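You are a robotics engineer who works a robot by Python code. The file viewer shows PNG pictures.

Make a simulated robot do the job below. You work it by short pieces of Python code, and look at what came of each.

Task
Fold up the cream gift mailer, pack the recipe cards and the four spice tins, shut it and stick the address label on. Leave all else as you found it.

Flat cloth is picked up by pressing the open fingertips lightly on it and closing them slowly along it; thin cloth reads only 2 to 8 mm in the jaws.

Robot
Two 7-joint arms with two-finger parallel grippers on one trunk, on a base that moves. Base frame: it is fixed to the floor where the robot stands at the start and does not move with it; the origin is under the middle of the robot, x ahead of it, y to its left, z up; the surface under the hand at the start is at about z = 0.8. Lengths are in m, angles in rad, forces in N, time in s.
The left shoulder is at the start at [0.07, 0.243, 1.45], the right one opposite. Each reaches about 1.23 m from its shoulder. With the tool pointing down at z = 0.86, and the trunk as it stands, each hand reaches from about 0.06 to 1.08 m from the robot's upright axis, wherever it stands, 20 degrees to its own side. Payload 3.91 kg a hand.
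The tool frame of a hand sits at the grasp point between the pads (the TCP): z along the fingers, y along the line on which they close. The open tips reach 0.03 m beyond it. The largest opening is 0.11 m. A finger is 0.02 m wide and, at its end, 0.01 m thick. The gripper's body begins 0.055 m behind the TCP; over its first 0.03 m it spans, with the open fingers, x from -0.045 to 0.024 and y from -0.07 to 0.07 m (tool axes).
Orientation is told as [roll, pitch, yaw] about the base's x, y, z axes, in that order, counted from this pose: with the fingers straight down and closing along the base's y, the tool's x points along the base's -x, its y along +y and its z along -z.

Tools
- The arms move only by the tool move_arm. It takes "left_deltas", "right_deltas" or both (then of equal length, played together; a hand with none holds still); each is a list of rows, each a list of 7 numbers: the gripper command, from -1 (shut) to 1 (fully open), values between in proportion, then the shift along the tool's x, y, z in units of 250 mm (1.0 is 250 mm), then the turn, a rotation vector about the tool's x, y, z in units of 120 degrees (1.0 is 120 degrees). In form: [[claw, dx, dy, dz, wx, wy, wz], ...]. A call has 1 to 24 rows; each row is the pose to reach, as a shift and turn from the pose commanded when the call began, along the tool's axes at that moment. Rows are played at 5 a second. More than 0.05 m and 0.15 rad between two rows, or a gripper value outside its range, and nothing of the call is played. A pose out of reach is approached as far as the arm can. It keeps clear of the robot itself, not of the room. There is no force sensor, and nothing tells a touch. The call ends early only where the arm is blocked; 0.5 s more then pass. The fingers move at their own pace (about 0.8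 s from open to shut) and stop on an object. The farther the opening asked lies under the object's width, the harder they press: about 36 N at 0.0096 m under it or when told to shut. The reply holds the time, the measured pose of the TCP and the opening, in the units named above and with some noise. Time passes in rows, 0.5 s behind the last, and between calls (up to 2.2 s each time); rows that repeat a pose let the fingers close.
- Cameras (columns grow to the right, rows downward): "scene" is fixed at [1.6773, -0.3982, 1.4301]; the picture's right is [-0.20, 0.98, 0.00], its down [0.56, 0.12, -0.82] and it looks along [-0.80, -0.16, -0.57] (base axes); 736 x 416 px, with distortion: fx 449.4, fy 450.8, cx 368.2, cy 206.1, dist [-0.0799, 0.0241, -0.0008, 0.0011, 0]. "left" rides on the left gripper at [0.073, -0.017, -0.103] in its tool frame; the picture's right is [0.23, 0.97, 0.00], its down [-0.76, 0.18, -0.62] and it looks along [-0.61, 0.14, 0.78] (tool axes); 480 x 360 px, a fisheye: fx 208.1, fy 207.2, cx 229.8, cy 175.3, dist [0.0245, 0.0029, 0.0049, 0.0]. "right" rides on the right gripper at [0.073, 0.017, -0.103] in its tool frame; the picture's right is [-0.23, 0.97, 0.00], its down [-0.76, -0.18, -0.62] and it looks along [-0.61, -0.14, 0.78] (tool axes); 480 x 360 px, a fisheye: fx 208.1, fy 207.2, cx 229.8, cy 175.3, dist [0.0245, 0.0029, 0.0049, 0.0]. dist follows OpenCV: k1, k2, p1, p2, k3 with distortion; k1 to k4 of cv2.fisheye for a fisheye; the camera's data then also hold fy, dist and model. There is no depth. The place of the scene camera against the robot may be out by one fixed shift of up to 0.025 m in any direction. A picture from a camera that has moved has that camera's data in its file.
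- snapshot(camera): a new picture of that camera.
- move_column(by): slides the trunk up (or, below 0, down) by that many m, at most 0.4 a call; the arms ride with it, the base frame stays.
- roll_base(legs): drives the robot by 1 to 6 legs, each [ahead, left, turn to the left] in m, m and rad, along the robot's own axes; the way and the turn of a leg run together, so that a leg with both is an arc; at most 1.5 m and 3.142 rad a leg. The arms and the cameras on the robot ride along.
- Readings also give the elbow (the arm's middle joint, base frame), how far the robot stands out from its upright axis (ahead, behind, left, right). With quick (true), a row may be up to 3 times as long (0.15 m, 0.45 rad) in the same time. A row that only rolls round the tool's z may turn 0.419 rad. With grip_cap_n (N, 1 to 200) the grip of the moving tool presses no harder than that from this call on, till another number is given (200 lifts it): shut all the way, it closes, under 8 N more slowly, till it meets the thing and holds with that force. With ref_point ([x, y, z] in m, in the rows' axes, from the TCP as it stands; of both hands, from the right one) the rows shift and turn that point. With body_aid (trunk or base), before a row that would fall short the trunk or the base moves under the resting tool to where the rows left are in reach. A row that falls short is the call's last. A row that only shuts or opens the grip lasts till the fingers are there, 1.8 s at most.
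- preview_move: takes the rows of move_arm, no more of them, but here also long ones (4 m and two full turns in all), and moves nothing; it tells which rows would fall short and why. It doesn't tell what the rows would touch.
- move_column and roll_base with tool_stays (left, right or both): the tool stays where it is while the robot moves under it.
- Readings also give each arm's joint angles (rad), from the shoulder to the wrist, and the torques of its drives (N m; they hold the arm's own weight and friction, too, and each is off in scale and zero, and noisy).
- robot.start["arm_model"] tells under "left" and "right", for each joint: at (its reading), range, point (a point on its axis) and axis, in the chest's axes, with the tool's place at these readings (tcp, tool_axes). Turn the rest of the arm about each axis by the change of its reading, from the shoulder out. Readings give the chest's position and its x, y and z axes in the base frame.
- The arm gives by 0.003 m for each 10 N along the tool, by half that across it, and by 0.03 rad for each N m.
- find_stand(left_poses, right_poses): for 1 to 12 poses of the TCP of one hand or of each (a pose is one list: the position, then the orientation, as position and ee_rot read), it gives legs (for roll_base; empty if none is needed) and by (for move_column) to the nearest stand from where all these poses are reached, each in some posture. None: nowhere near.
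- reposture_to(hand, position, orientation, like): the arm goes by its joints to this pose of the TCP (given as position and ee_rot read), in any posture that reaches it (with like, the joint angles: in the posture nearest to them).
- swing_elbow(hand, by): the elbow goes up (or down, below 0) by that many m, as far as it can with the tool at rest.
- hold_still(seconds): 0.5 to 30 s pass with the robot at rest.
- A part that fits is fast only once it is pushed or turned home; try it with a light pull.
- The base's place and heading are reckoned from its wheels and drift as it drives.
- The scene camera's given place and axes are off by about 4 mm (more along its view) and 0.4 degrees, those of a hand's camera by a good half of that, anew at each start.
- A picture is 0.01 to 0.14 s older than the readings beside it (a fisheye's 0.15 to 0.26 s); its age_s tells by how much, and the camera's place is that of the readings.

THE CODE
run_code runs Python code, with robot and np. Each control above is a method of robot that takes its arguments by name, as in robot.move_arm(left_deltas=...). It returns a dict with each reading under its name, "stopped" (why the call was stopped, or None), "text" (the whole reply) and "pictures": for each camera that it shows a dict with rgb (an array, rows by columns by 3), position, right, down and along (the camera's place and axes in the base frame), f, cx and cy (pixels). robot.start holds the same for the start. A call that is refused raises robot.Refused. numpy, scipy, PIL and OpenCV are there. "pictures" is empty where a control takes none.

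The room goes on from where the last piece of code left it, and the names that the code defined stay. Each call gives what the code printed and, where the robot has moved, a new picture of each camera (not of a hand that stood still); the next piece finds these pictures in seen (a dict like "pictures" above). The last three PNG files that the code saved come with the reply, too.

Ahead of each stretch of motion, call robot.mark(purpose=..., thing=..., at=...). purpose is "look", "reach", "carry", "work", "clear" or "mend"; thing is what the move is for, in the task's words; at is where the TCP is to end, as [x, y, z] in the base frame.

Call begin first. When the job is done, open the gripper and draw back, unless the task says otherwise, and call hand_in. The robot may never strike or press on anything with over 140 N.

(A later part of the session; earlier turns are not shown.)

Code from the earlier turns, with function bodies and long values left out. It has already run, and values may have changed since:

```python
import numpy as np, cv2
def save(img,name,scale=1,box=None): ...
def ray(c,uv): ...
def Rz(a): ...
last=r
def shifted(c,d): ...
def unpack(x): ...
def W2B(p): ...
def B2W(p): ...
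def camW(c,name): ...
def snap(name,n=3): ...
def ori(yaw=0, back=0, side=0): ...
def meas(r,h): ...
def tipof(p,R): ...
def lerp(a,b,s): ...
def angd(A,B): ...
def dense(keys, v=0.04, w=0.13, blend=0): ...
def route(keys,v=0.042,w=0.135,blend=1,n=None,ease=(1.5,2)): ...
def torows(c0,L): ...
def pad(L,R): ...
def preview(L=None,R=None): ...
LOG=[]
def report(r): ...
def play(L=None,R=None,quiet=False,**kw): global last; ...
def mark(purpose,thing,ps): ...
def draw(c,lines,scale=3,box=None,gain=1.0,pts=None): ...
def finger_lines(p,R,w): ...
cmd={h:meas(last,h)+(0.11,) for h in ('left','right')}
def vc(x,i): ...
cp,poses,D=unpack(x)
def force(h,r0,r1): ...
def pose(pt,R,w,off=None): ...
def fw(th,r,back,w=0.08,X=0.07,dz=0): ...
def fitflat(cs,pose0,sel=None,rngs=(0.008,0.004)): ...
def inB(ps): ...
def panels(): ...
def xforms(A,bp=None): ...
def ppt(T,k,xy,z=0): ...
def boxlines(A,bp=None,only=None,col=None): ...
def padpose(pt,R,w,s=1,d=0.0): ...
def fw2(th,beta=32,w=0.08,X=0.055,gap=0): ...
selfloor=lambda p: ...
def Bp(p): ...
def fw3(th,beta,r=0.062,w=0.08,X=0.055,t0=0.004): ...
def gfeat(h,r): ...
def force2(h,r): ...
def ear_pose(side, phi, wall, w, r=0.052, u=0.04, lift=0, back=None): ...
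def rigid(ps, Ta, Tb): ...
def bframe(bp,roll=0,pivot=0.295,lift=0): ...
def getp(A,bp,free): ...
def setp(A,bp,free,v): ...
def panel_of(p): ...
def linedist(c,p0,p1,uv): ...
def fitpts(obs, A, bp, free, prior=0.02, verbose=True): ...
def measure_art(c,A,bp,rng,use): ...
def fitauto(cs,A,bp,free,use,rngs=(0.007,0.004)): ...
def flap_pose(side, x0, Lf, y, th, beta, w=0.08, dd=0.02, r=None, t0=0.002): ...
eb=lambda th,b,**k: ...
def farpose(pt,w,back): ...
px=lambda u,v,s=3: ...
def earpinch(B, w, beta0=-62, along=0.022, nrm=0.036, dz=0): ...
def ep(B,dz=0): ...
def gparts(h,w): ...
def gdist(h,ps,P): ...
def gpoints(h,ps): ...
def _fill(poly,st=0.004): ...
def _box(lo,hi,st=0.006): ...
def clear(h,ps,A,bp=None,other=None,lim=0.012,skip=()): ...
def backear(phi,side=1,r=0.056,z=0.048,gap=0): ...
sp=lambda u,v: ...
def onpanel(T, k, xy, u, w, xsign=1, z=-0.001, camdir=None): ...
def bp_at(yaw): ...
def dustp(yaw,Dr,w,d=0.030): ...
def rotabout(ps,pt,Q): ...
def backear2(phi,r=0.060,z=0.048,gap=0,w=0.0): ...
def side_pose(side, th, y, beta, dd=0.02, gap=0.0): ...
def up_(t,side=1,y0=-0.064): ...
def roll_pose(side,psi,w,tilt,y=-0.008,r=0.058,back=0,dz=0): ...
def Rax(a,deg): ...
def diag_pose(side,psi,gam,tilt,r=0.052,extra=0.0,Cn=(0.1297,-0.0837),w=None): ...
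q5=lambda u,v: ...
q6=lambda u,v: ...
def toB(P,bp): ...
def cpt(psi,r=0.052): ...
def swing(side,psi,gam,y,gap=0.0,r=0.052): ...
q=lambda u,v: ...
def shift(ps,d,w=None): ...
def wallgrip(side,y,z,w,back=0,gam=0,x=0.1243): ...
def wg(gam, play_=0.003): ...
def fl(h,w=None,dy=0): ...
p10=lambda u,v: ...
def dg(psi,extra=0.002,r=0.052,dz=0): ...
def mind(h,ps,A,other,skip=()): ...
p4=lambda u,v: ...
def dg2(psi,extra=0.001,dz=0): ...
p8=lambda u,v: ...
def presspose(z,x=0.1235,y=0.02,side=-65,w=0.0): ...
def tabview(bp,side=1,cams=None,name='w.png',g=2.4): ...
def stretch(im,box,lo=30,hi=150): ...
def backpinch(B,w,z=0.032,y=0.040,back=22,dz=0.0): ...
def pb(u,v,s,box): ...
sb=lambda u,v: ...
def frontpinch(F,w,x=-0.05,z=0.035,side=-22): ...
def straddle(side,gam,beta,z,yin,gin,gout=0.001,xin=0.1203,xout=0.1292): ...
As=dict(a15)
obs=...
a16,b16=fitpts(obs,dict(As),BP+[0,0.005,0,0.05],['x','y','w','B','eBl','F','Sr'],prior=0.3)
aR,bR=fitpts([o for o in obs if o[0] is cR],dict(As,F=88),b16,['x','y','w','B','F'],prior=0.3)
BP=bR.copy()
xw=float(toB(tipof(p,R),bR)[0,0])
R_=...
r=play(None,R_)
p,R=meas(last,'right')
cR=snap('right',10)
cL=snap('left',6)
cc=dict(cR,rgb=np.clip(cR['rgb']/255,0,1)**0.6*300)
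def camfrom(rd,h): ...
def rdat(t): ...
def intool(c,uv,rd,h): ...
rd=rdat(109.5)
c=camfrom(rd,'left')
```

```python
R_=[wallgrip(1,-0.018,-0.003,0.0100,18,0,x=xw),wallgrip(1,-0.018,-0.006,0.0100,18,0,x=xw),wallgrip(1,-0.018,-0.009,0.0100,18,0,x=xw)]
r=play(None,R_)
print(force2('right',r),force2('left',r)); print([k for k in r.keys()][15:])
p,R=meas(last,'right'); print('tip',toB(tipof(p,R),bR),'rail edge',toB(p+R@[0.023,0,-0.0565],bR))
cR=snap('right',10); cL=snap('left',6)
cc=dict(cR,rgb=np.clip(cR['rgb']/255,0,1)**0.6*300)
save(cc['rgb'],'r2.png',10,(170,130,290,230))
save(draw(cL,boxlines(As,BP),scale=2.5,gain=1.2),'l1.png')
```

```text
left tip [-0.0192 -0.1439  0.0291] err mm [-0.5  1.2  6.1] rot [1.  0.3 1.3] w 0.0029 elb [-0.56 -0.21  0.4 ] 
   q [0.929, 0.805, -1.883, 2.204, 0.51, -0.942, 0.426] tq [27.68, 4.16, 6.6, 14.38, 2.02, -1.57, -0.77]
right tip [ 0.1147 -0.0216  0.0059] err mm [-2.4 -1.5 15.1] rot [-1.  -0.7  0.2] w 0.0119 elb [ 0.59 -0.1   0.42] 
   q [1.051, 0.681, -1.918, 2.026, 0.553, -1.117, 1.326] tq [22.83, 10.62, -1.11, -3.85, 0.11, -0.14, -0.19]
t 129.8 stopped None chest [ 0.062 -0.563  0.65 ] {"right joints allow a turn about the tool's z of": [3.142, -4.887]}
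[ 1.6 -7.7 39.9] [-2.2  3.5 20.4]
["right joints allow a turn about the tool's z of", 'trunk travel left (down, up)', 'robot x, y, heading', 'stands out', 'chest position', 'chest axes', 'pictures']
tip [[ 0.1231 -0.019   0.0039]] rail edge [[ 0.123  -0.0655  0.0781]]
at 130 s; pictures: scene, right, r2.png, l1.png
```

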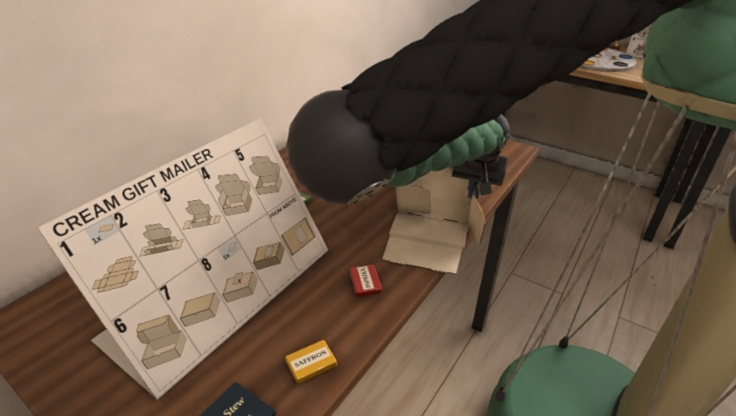

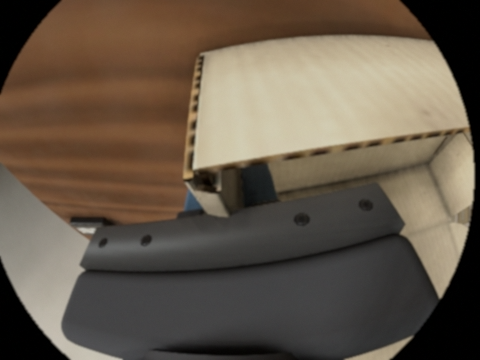

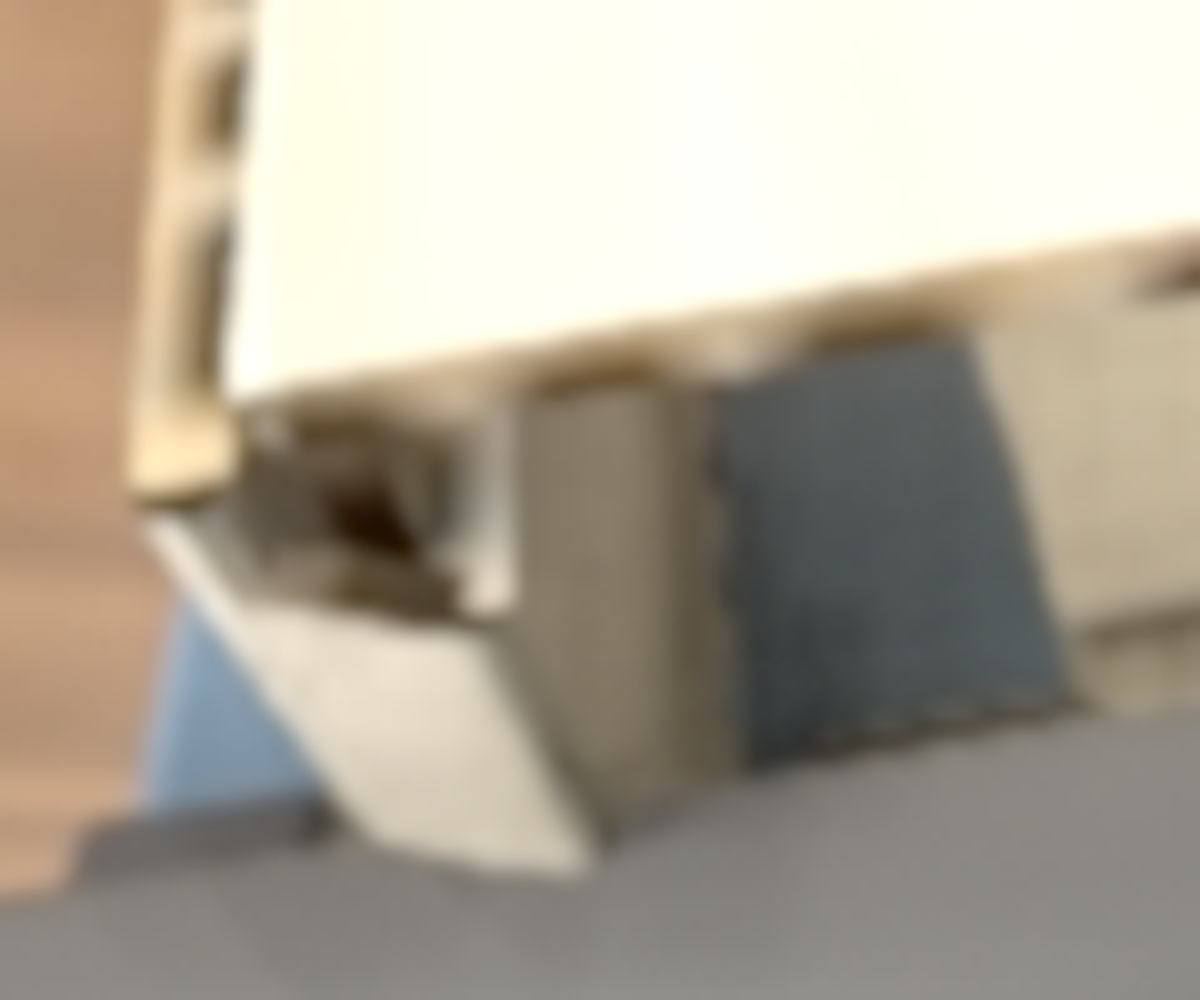

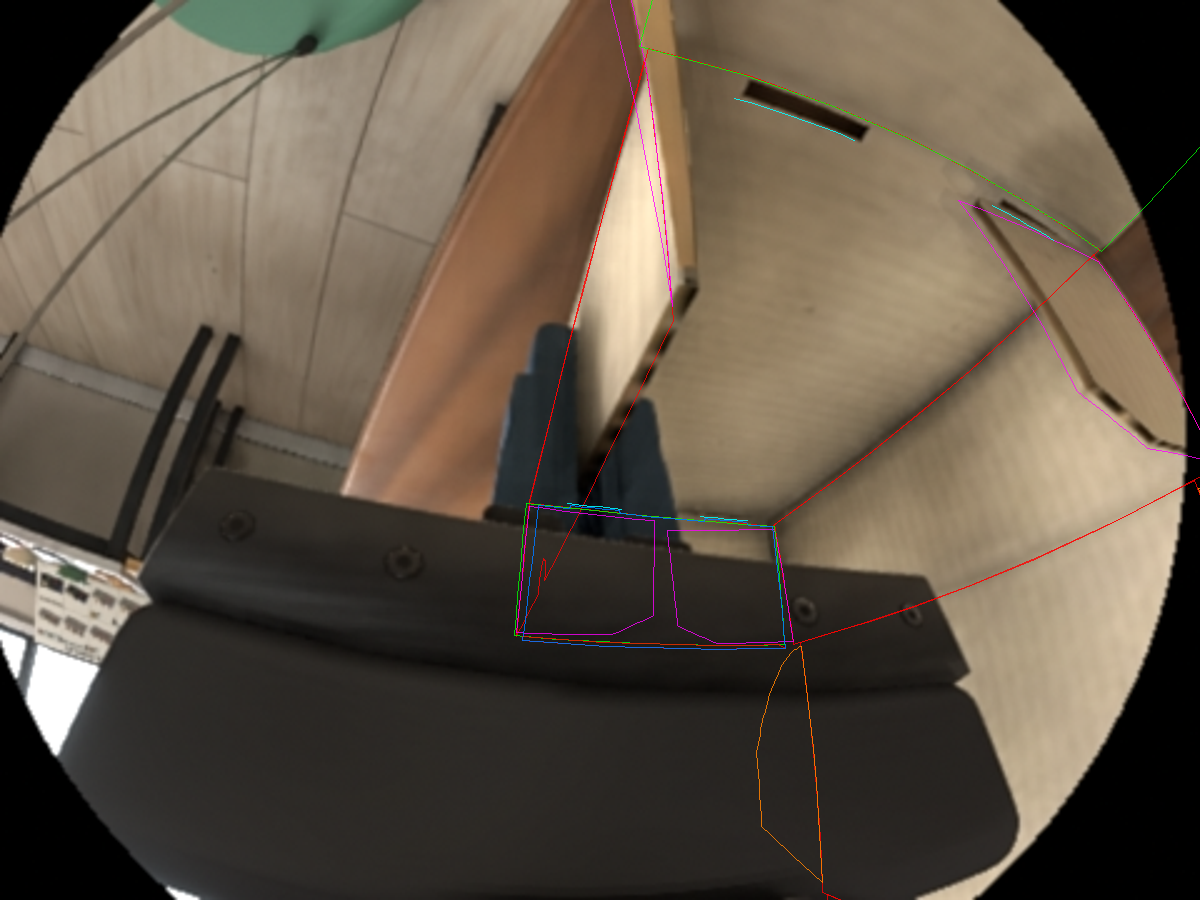

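```python
def railpose(side,y,z,w,back,x=0.1243): return inB(pose([side*x,y,z],ori(0,back,0),w,(0.023,0,-0.0565)))
k=cmd['right']; print(toB(k[0]+k[1]@[0.023,0,-0.0565],BP))
xw=0.1245
R_=[railpose(1,-0.063,0.066,0.0100,22,xw),railpose(1,-0.062,0.065,0.0100,26,xw),railpose(1,-0.062,0.063,0.0065,26,xw),railpose(1,-0.062,0.061,0.0065,26,xw)]
print([toB(tipof(k[0],k[1]),BP).round(4) for k in R_]); print(clear('right',railpose(1,-0.062,0.079,0.0065,26,xw),As,BP,cmd['left']))
r=play(None,R_)
print(force2('right',r),force2('left',r)); print([k for k in r.keys()][15:])
p,R=meas(last,'right'); print('tip',toB(tipof(p,R),bR),'rail edge',toB(p+R@[0.023,0,-0.0565],bR))
cR=snap('right',10); cL=snap('left',10)
cc=dict(cR,rgb=np.clip(cR['rgb']/255,0,1)**0.6*300)
save(cc['rgb'],'r2.png',10,(160,130,290,230))
save(cL['rgb']*1.8,'l2.png',14,(255,185,330,235))
```

```text
[[ 0.1258 -0.066   0.0623]]
[array([[ 0.1245, -0.01  , -0.0057]]), array([[ 0.1245, -0.0043, -0.0029]]), array([[ 0.1245, -0.0043, -0.0049]]), array([[ 0.1245, -0.0043, -0.0069]])]
['floor/tip+ 7', 'eFr/rail -2', 'eBr/tip- 4', 'Sr/rail -3', 'tr/rail -6', 'Ir/rail -6', 'table 9']
left tip [-0.0193 -0.1439  0.0289] err mm [-0.6  1.3  5.9] rot [0.9 0.3 1.3] w 0.0029 elb [-0.56 -0.21  0.4 ] 
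   q [0.929, 0.805, -1.881, 2.203, 0.51, -0.944, 0.428] tq [25.72, 4.75, 8.07, 14.98, 0.63, 0.36, -0.87]
right tip [ 0.1136 -0.0148  0.0098] err mm [ 2.4 -5.6 15.6] rot [-4.1 -1.9  0.2] w 0.0109 elb [ 0.6  -0.11  0.41] 
   q [1.026, 0.693, -1.906, 2.037, 0.445, -1.108, 1.365] tq [27.64, 6.55, 5.49, -4.58, -2.49, 1.14, -0.27]
t 130.7 stopped None chest [ 0.064 -0.564  0.65 ] {"right joints allow a turn about the tool's z of": [3.142, -5.061]}
[ 10.7 -17.8  38.6] [-7.2  1.5 21.9]
["right joints allow a turn about the tool's z of", 'trunk travel left (down, up)', 'robot x, y, heading', 'stands out', 'chest position', 'chest axes', 'pictures']
tip [[ 0.1246 -0.0124  0.0078]] rail edge [[ 0.1245 -0.0647  0.078 ]]
at 131 s; pictures: scene, right, r2.png, l2.png
```

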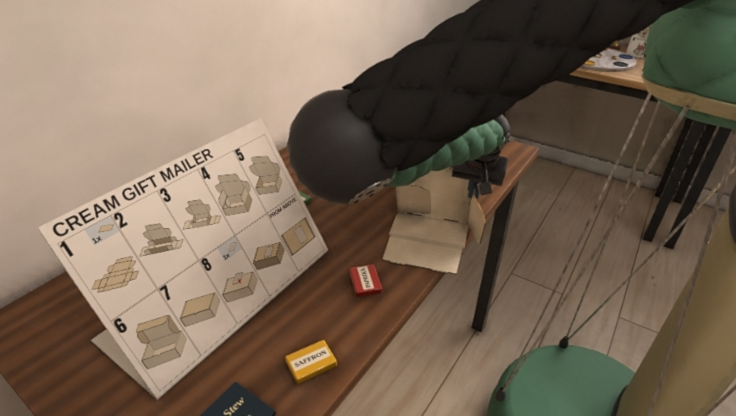

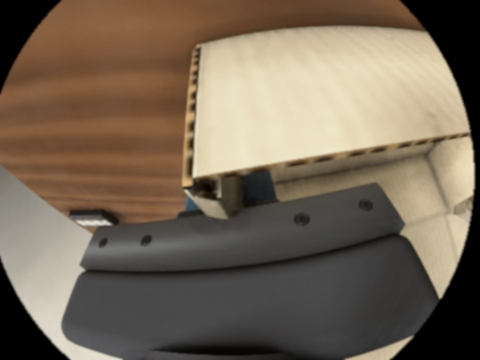

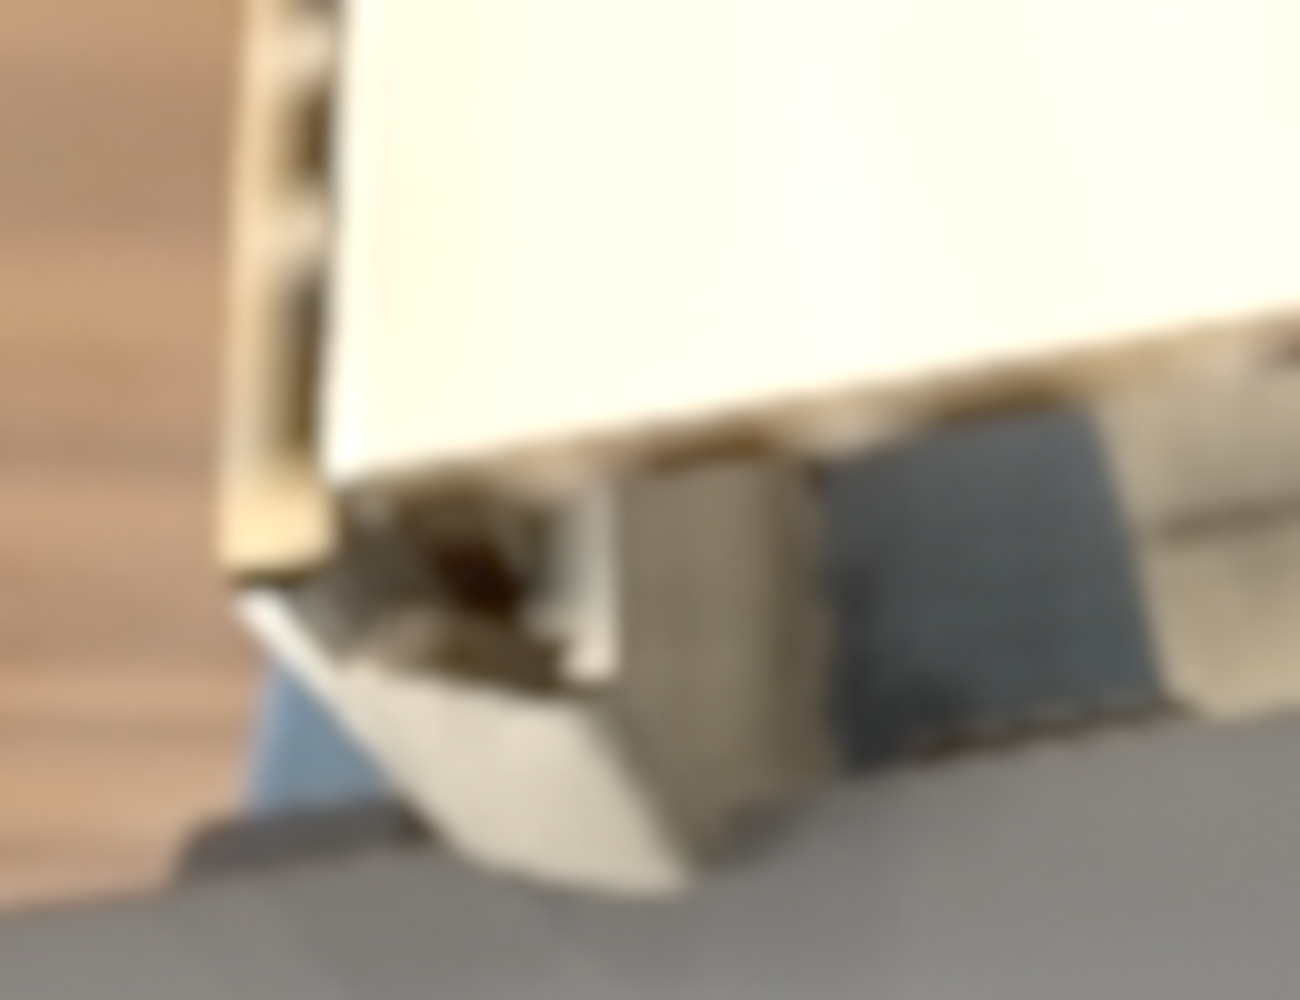

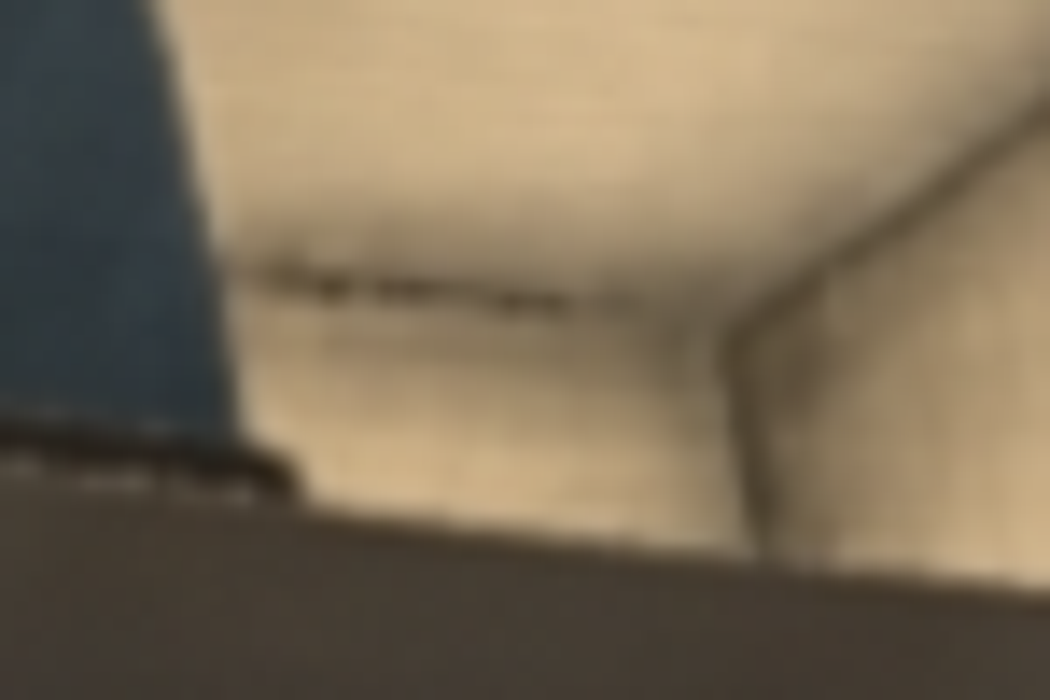

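```python
prevL=cL
R_=[railpose(1,-0.063,0.062,0.0135,25,xw)]*2
r=play(None,R_)
print(force2('right',r),force2('left',r)); print([k for k in r.keys()][15:])
p,R=meas(last,'right'); print('tip',toB(tipof(p,R),bR),'rail edge',toB(p+R@[0.023,0,-0.0565],bR))
cR=snap('right',10); cL=snap('left',12)
cc=dict(cR,rgb=np.clip(cR['rgb']/255,0,1)**0.6*300)
save(cc['rgb'],'r2.png',10,(160,130,290,230))
save(np.vstack([prevL['rgb'][190:225,255:330],cL['rgb'][190:225,255:330]])*1.8,'l2.png',14)
save(np.hstack([prevL['rgb'][70:200,380:480],cL['rgb'][70:200,380:480]])*1.4,'l3.png',6)
```

```text
left tip [-0.0193 -0.1439  0.0287] err mm [-0.6  1.3  5.8] rot [0.8 0.5 1.4] w 0.0029 elb [-0.56 -0.21  0.4 ] 
   q [0.929, 0.805, -1.881, 2.203, 0.511, -0.944, 0.428] tq [27.38, 4.17, 7.57, 14.75, 1.36, -0.64, -0.86]
right tip [ 0.1131 -0.0143  0.0102] err mm [ 1.3 -3.8 15.6] rot [-2.4 -1.5  0.3] w 0.0137 elb [ 0.61 -0.11  0.41] 
   q [1.023, 0.695, -1.902, 2.04, 0.429, -1.108, 1.368] tq [22.8, 9.3, 1.14, -5.28, -0.76, 0.46, -0.01]
t 131.3 stopped None chest [ 0.063 -0.564  0.65 ] {"right joints allow a turn about the tool's z of": [3.142, -5.061]}
[  6.5 -13.2  42.5] [-4.6  2.3 20.6]
["right joints allow a turn about the tool's z of", 'trunk travel left (down, up)', 'robot x, y, heading', 'stands out', 'chest position', 'chest axes', 'pictures']
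tip [[ 0.1244 -0.0117  0.0082]] rail edge [[ 0.1241 -0.0649  0.0777]]
at 131 s; pictures: scene, right, r2.png, l2.png, l3.png
```

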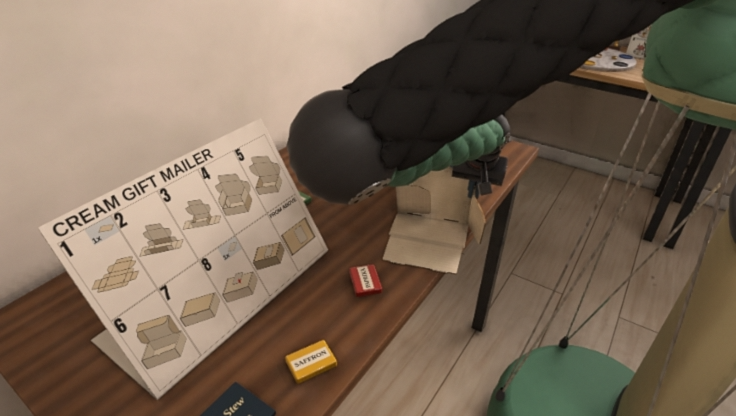

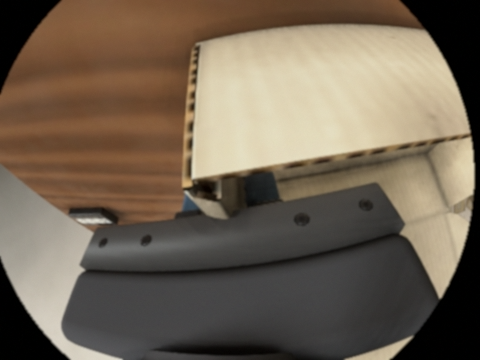

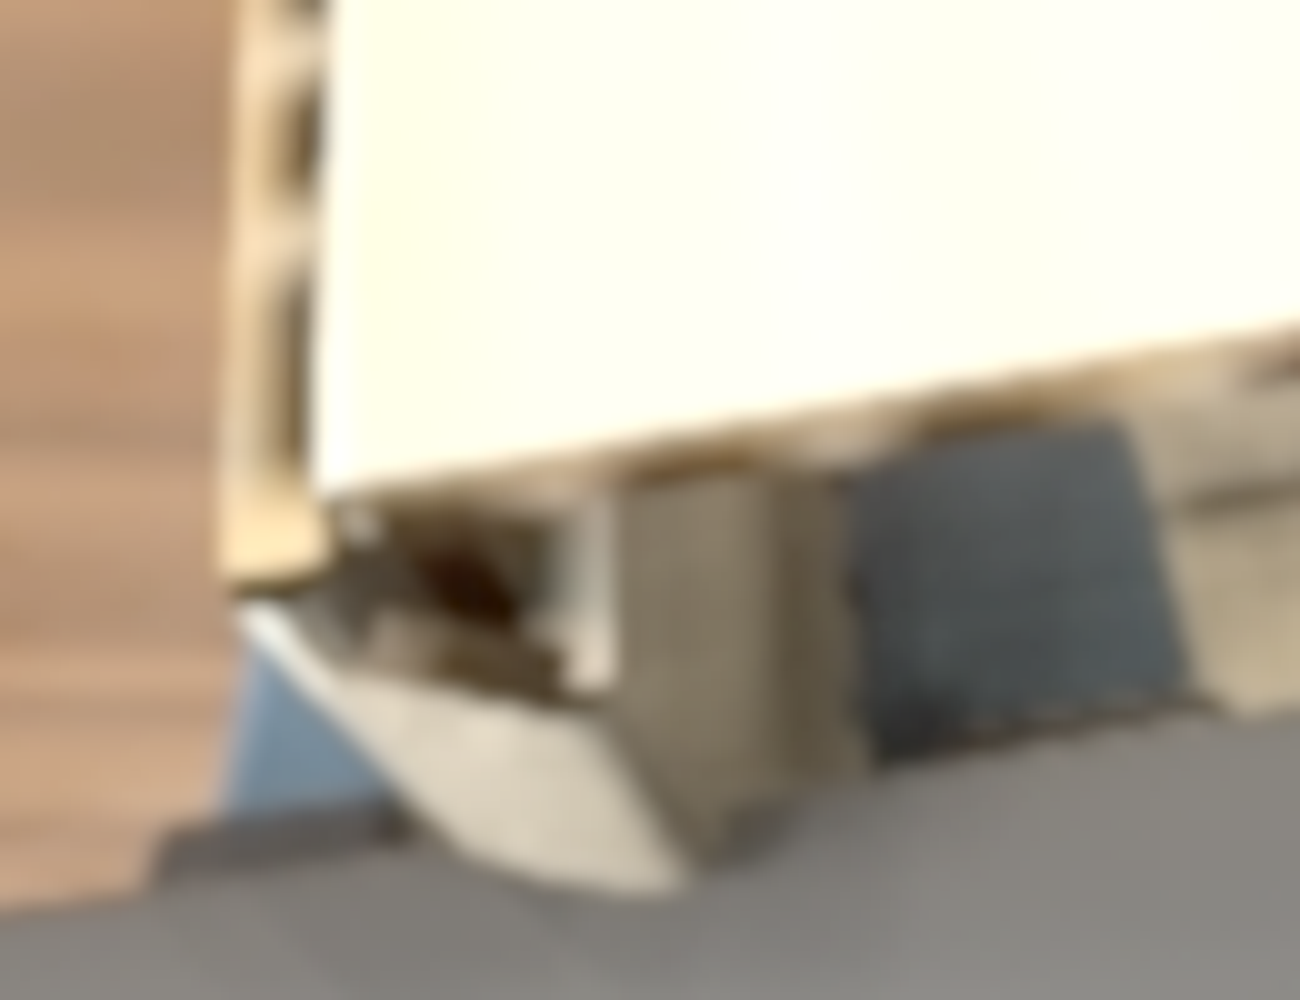

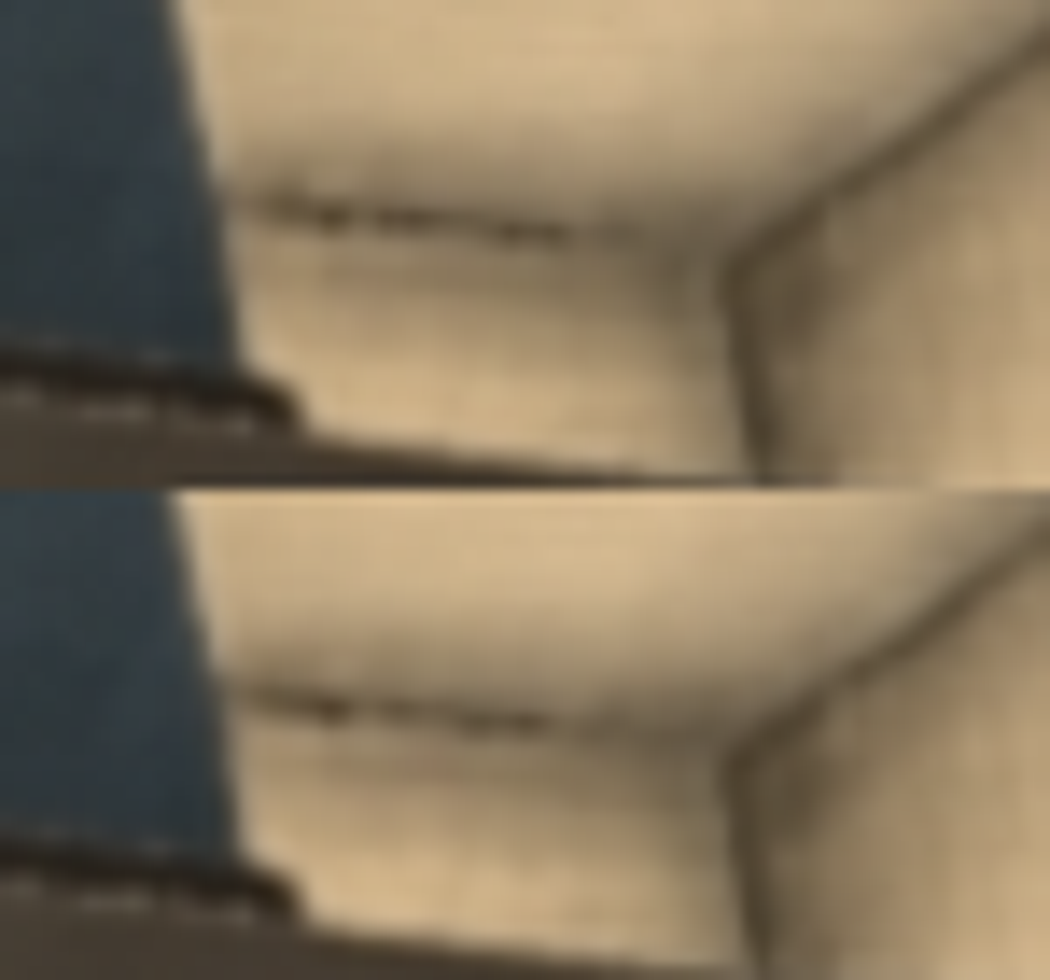

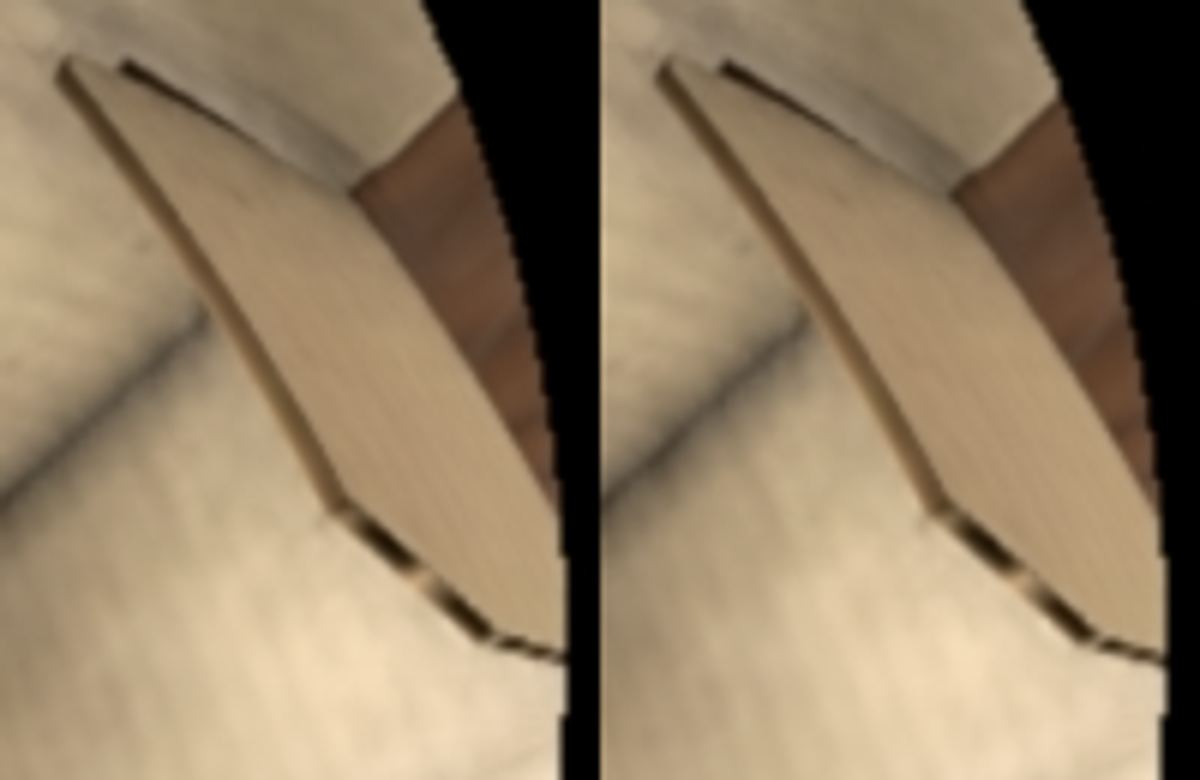

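```python
prevL=cL
R_=[railpose(1,-0.063,0.070,0.0175,24,xw),railpose(1,-0.063,0.079,0.021,24,xw),railpose(1,-0.063,0.085,0.021,24,xw),railpose(1,-0.063,0.085,0.021,24,xw)]
r=play(None,R_)
print(force2('right',r),force2('left',r)); print([k for k in r.keys()][15:])
p,R=meas(last,'right'); print('tip',toB(tipof(p,R),bR),'rail edge',toB(p+R@[0.023,0,-0.0565],bR))
cR=snap('right',10); cL=snap('left',12)
cc=dict(cR,rgb=np.clip(cR['rgb']/255,0,1)**0.6*300)
save(cc['rgb'],'r2.png',10,(160,130,290,230))
save(np.vstack([prevL['rgb'][190:225,255:330],cL['rgb'][190:225,255:330]])*1.8,'l2.png',14)
save(np.hstack([prevL['rgb'][70:200,380:480],cL['rgb'][70:200,380:480]])*1.4,'l3.png',6)
```

```text
left tip [-0.0196 -0.1456  0.0296] err mm [-1.  -0.2  6.7] rot [0.5 0.3 0.7] w 0.0028 elb [-0.56 -0.21  0.4 ] 
   q [0.932, 0.806, -1.887, 2.208, 0.517, -0.939, 0.417] tq [29.24, 5.51, 10.25, 13.68, 0.43, -0.3, -0.47]
right tip [ 0.1102 -0.0099  0.0193] err mm [-1.7  0.5  2.2] rot [ 0.1 -0.5  0.1] w 0.0211 elb [ 0.61 -0.11  0.42] 
   q [1.03, 0.7, -1.904, 2.061, 0.396, -1.122, 1.389] tq [36.17, 8.74, 12.05, 9.43, -0.41, 0.17, 0.02]
t 132.6 stopped None chest [ 0.061 -0.559  0.65 ] {"right joints allow a turn about the tool's z of": [3.142, -5.061]}
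[-0.7 -1.3  0.9] [-4.9 -1.6 19.6]
["right joints allow a turn about the tool's z of", 'trunk travel left (down, up)', 'robot x, y, heading', 'stands out', 'chest position', 'chest axes', 'pictures']
tip [[ 0.1234 -0.0065  0.0173]] rail edge [[ 0.1229 -0.0618  0.0852]]
at 133 s; pictures: scene, right, r2.png, l2.png, l3.png
```

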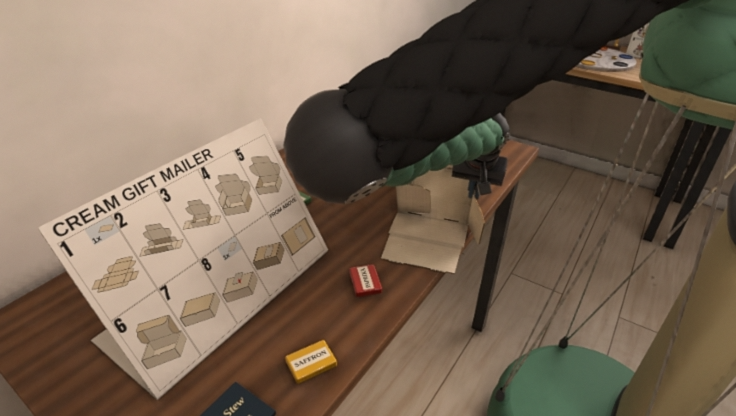

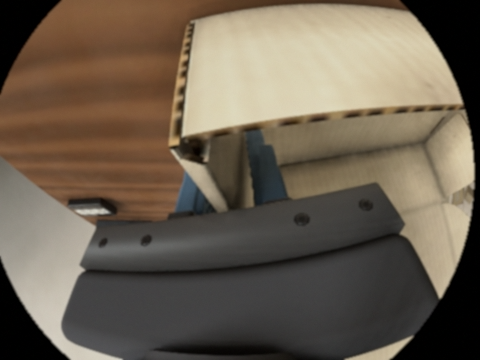

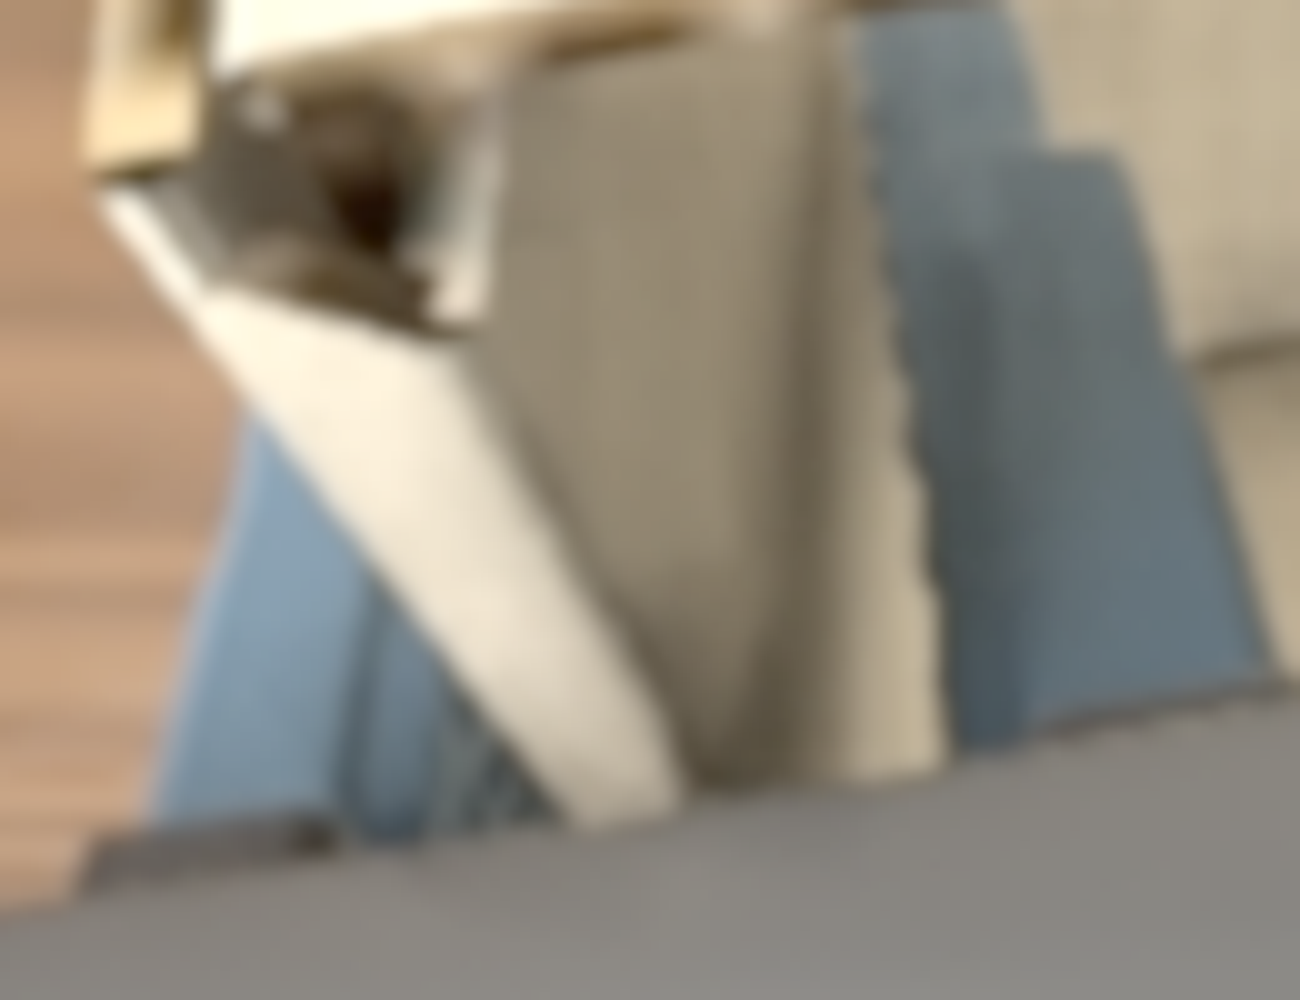

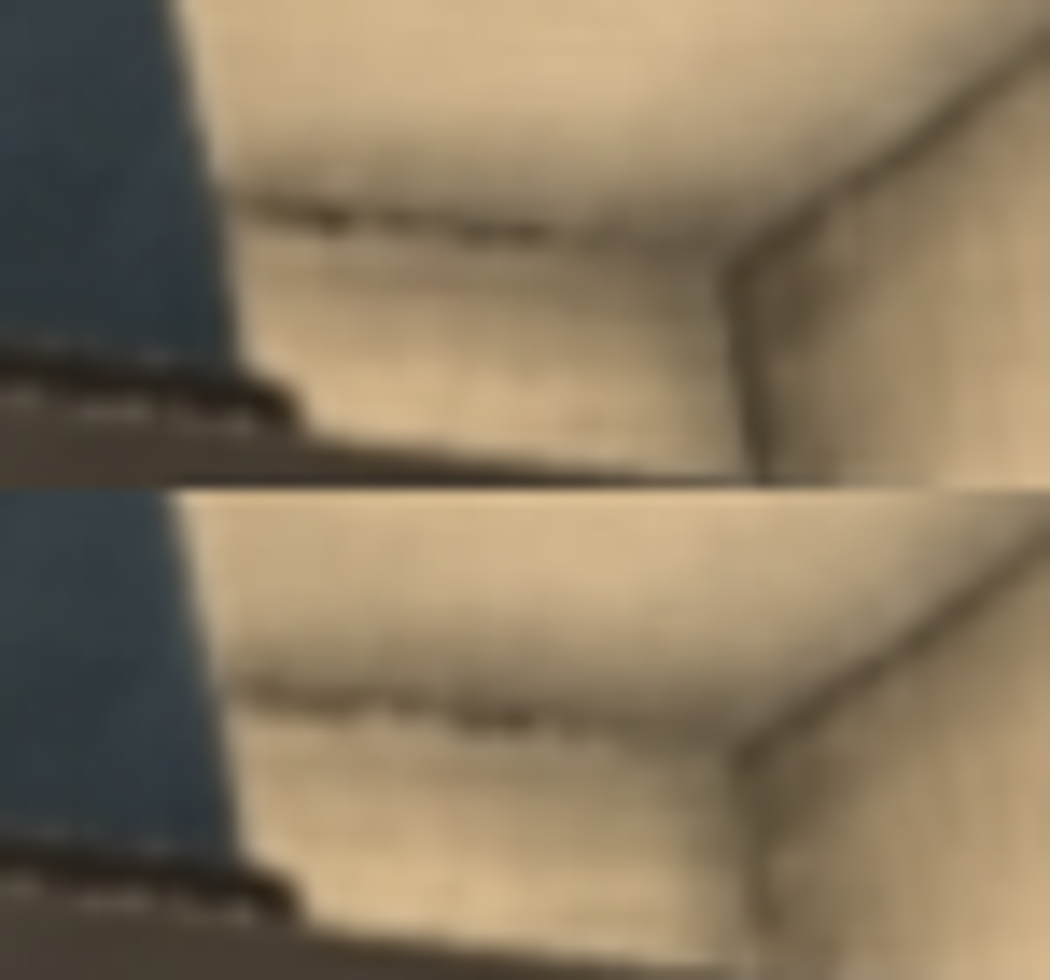

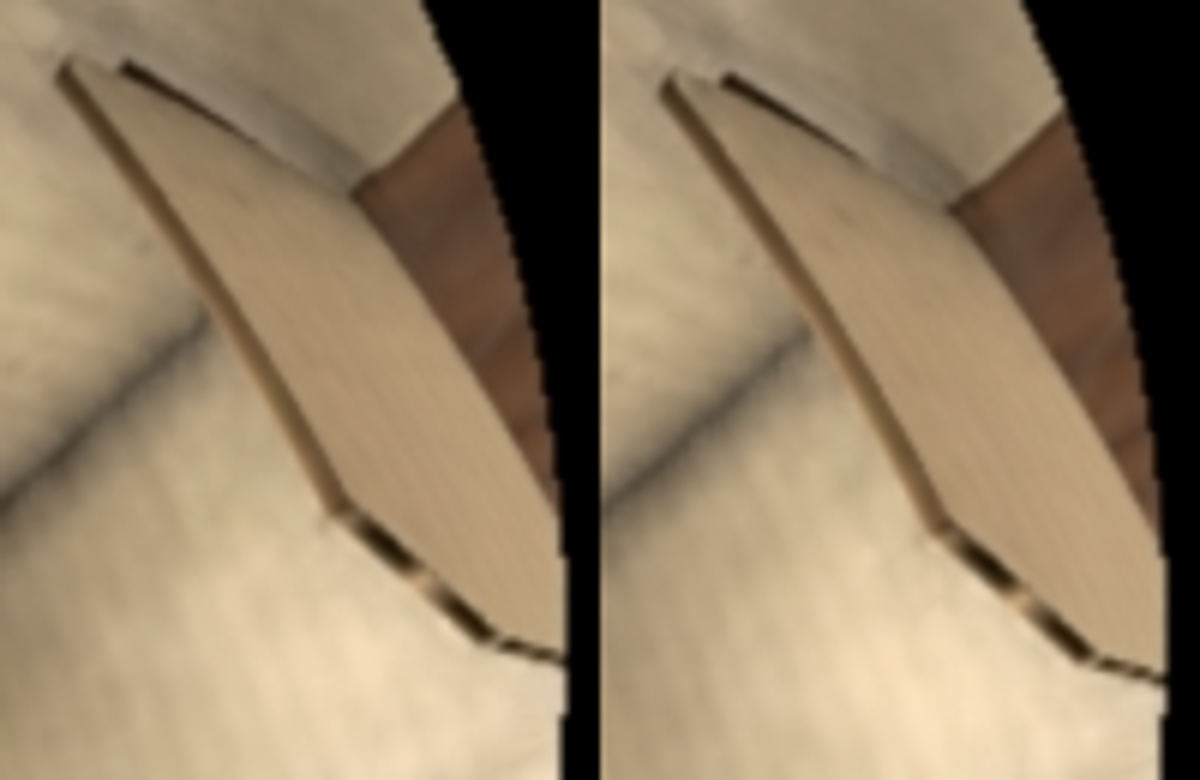

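```python
BL=b16.copy()   # pose as seen by the left camera
def inF(ps,bp): return (np.array(bp[:3])+Rz(bp[3])@ps[0],Rz(bp[3])@ps[1],ps[2])
def earpress(y,z,x=-0.1235): return inF(pose([x,y,z],ori(-90,20,0),0.0,(0,-0.008,0.0275)),BL)
k0=cmd['left']; k1=shift(k0,[0,0,0.007],0.016)
k2=inF(pose([-0.066,-0.080,0.100],ori(-90,5,-16),0.016),BL); k3=earpress(0.036,0.092); k4=earpress(0.043,0.079)
L=[shift(k0,[0,0,0.006],0.0),shift(k0,[0,0,0.006],0.016)]+route([k1,k2,k3,k4],blend=0.7)+[earpress(0.040,0.074),earpress(0.037,0.070),earpress(0.034,0.067)]
for k in L: print(toB(tipof(k[0],k[1]),BL).round(3),round(k[2],3),clear('left',k,dict(As,F=86),BL,cmd['right']))
print(clear('left',earpress(0.036,0.075),dict(As,B=91,lid=1),BL,cmd['right'],lim=0.03))
preview(L,None)
```

```text
[[-0.044 -0.084  0.027]] 0.0 ['F/fin- -2']
[[-0.044 -0.084  0.027]] 0.016 ['F/fin- 6']
[[-0.048 -0.083  0.041]] 0.016 ['F/fin- 6']
[[-0.058 -0.081  0.076]] 0.016 ['F/tip- 4']
[[-0.075 -0.061  0.099]] 0.014 []
[[-0.093 -0.022  0.097]] 0.009 []
[[-0.111  0.017  0.095]] 0.003 []
[[-0.122  0.044  0.089]] 0.0 ['eBl/tip- 6']
[[-0.123  0.051  0.081]] 0.0 ['eBl/tip- -2']
[[-0.124  0.048  0.076]] 0.0 ['eBl/tip- -5']
[[-0.124  0.045  0.072]] 0.0 ['eBl/tip- -5']
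[[-0.124  0.042  0.069]] 0.0 ['eBl/tip- -5']
['B/tip+ 25', 'lid/rail 5', 'T/body 24', 'eBl/tip- -1', 'Dl/rail 5']
every row is in reach
at 133 s; pictures: scene
```

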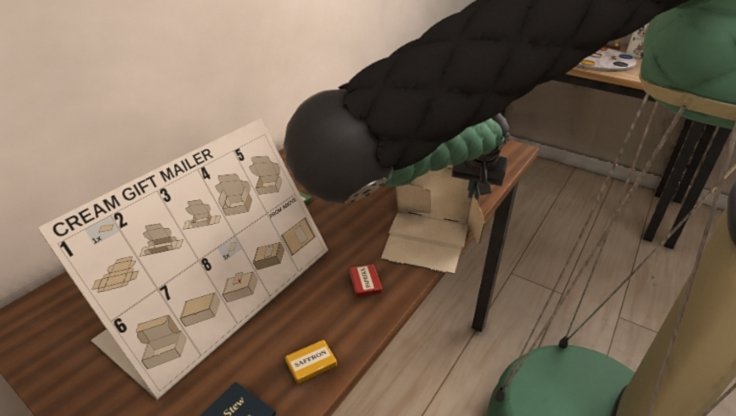

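```python
def earpress(y,z,x=-0.1235): return inF(pose([x,y,z],ori(-90,26,0),0.0,(0,-0.008,0.0275)),BL)
k3=earpress(0.036,0.093); k4=earpress(0.043,0.080)
R_=[railpose(1,-0.063,0.078,0.0135,23,xw),railpose(1,-0.063,0.070,0.012,23,xw),railpose(1,-0.063,0.064,0.007,23,xw),railpose(1,-0.063,0.064,0.007,23,xw)]
L=[k0,k0,shift(k0,[0,0,0.003],0.0),shift(k0,[0,0,0.006],0.0),shift(k0,[0,0,0.006],0.016)]+route([k1,k2,k3,k4],blend=0.7)+[earpress(0.040,0.074),earpress(0.037,0.070),earpress(0.034,0.067)]
R_=R_+[R_[-1]]*(len(L)-len(R_)-1)+[railpose(1,-0.063,0.062,0.007,23,xw)]
mark('work','back wall and right double wall of the mailer',L[-1])
r=play(L,R_)
print(force2('right',r),force2('left',r)); print([k for k in r.keys()][15:])
p,R=meas(last,'right'); print('tip',toB(tipof(p,R),bR),'rail edge',toB(p+R@[0.023,0,-0.0565],bR))
cR=snap('right',10); cL=snap('left',8); cS=snap('scene',3)
cc=dict(cR,rgb=np.clip(cR['rgb']/255,0,1)**0.6*300)
save(cc['rgb'],'r2.png',10,(160,130,290,230))
save(draw(cL,boxlines(dict(As,B=90,F=87),BL),scale=3,gain=1.2),'l1.png')
save(draw(cS,boxlines(dict(As,B=90,F=87),BL),scale=4,box=(340,30,520,290),gain=1.1),'s1.png')
```

```text
left tip [-0.1397 -0.0595  0.0764] err mm [-0.5 -0.2  4.3] rot [0.4 0.2 0.1] w 0.0 elb [-0.57 -0.19  0.45] 
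   q [1.07, 0.824, -1.932, 2.232, 0.384, -1.45, 0.461] tq [31.46, 4.15, 10.6, 13.01, 1.58, -0.29, -0.24]
right tip [ 0.1138 -0.0101  0.0099] err mm [ 1.  2. 17.] rot [-1.3 -1.4 -0.4] w 0.0102 elb [ 0.6  -0.1   0.42] 
   q [1.033, 0.688, -1.909, 2.032, 0.449, -1.121, 1.372] tq [16.83, 6.9, -3.99, 0.95, 1.53, 1.18, -0.22]
t 136.3 stopped None chest [ 0.063 -0.564  0.65 ] {"left joints allow a turn about the tool's z of": [3.84, -4.014], "right joints allow a turn about the tool's z of": [3.142, -4.887]}
[ 6.  -0.6 40.3] [ 0.  -0.8 18.2]
["left joints allow a turn about the tool's z of", "right joints allow a turn about the tool's z of", 'trunk travel left (down, up)', 'robot x, y, heading', 'stands out', 'chest position', 'chest axes', 'pictures']
tip [[ 0.1267 -0.0081  0.0079]] rail edge [[ 0.1253 -0.0602  0.0783]]
at 136 s; pictures: scene, right, left, r2.png, l1.png, s1.png
```

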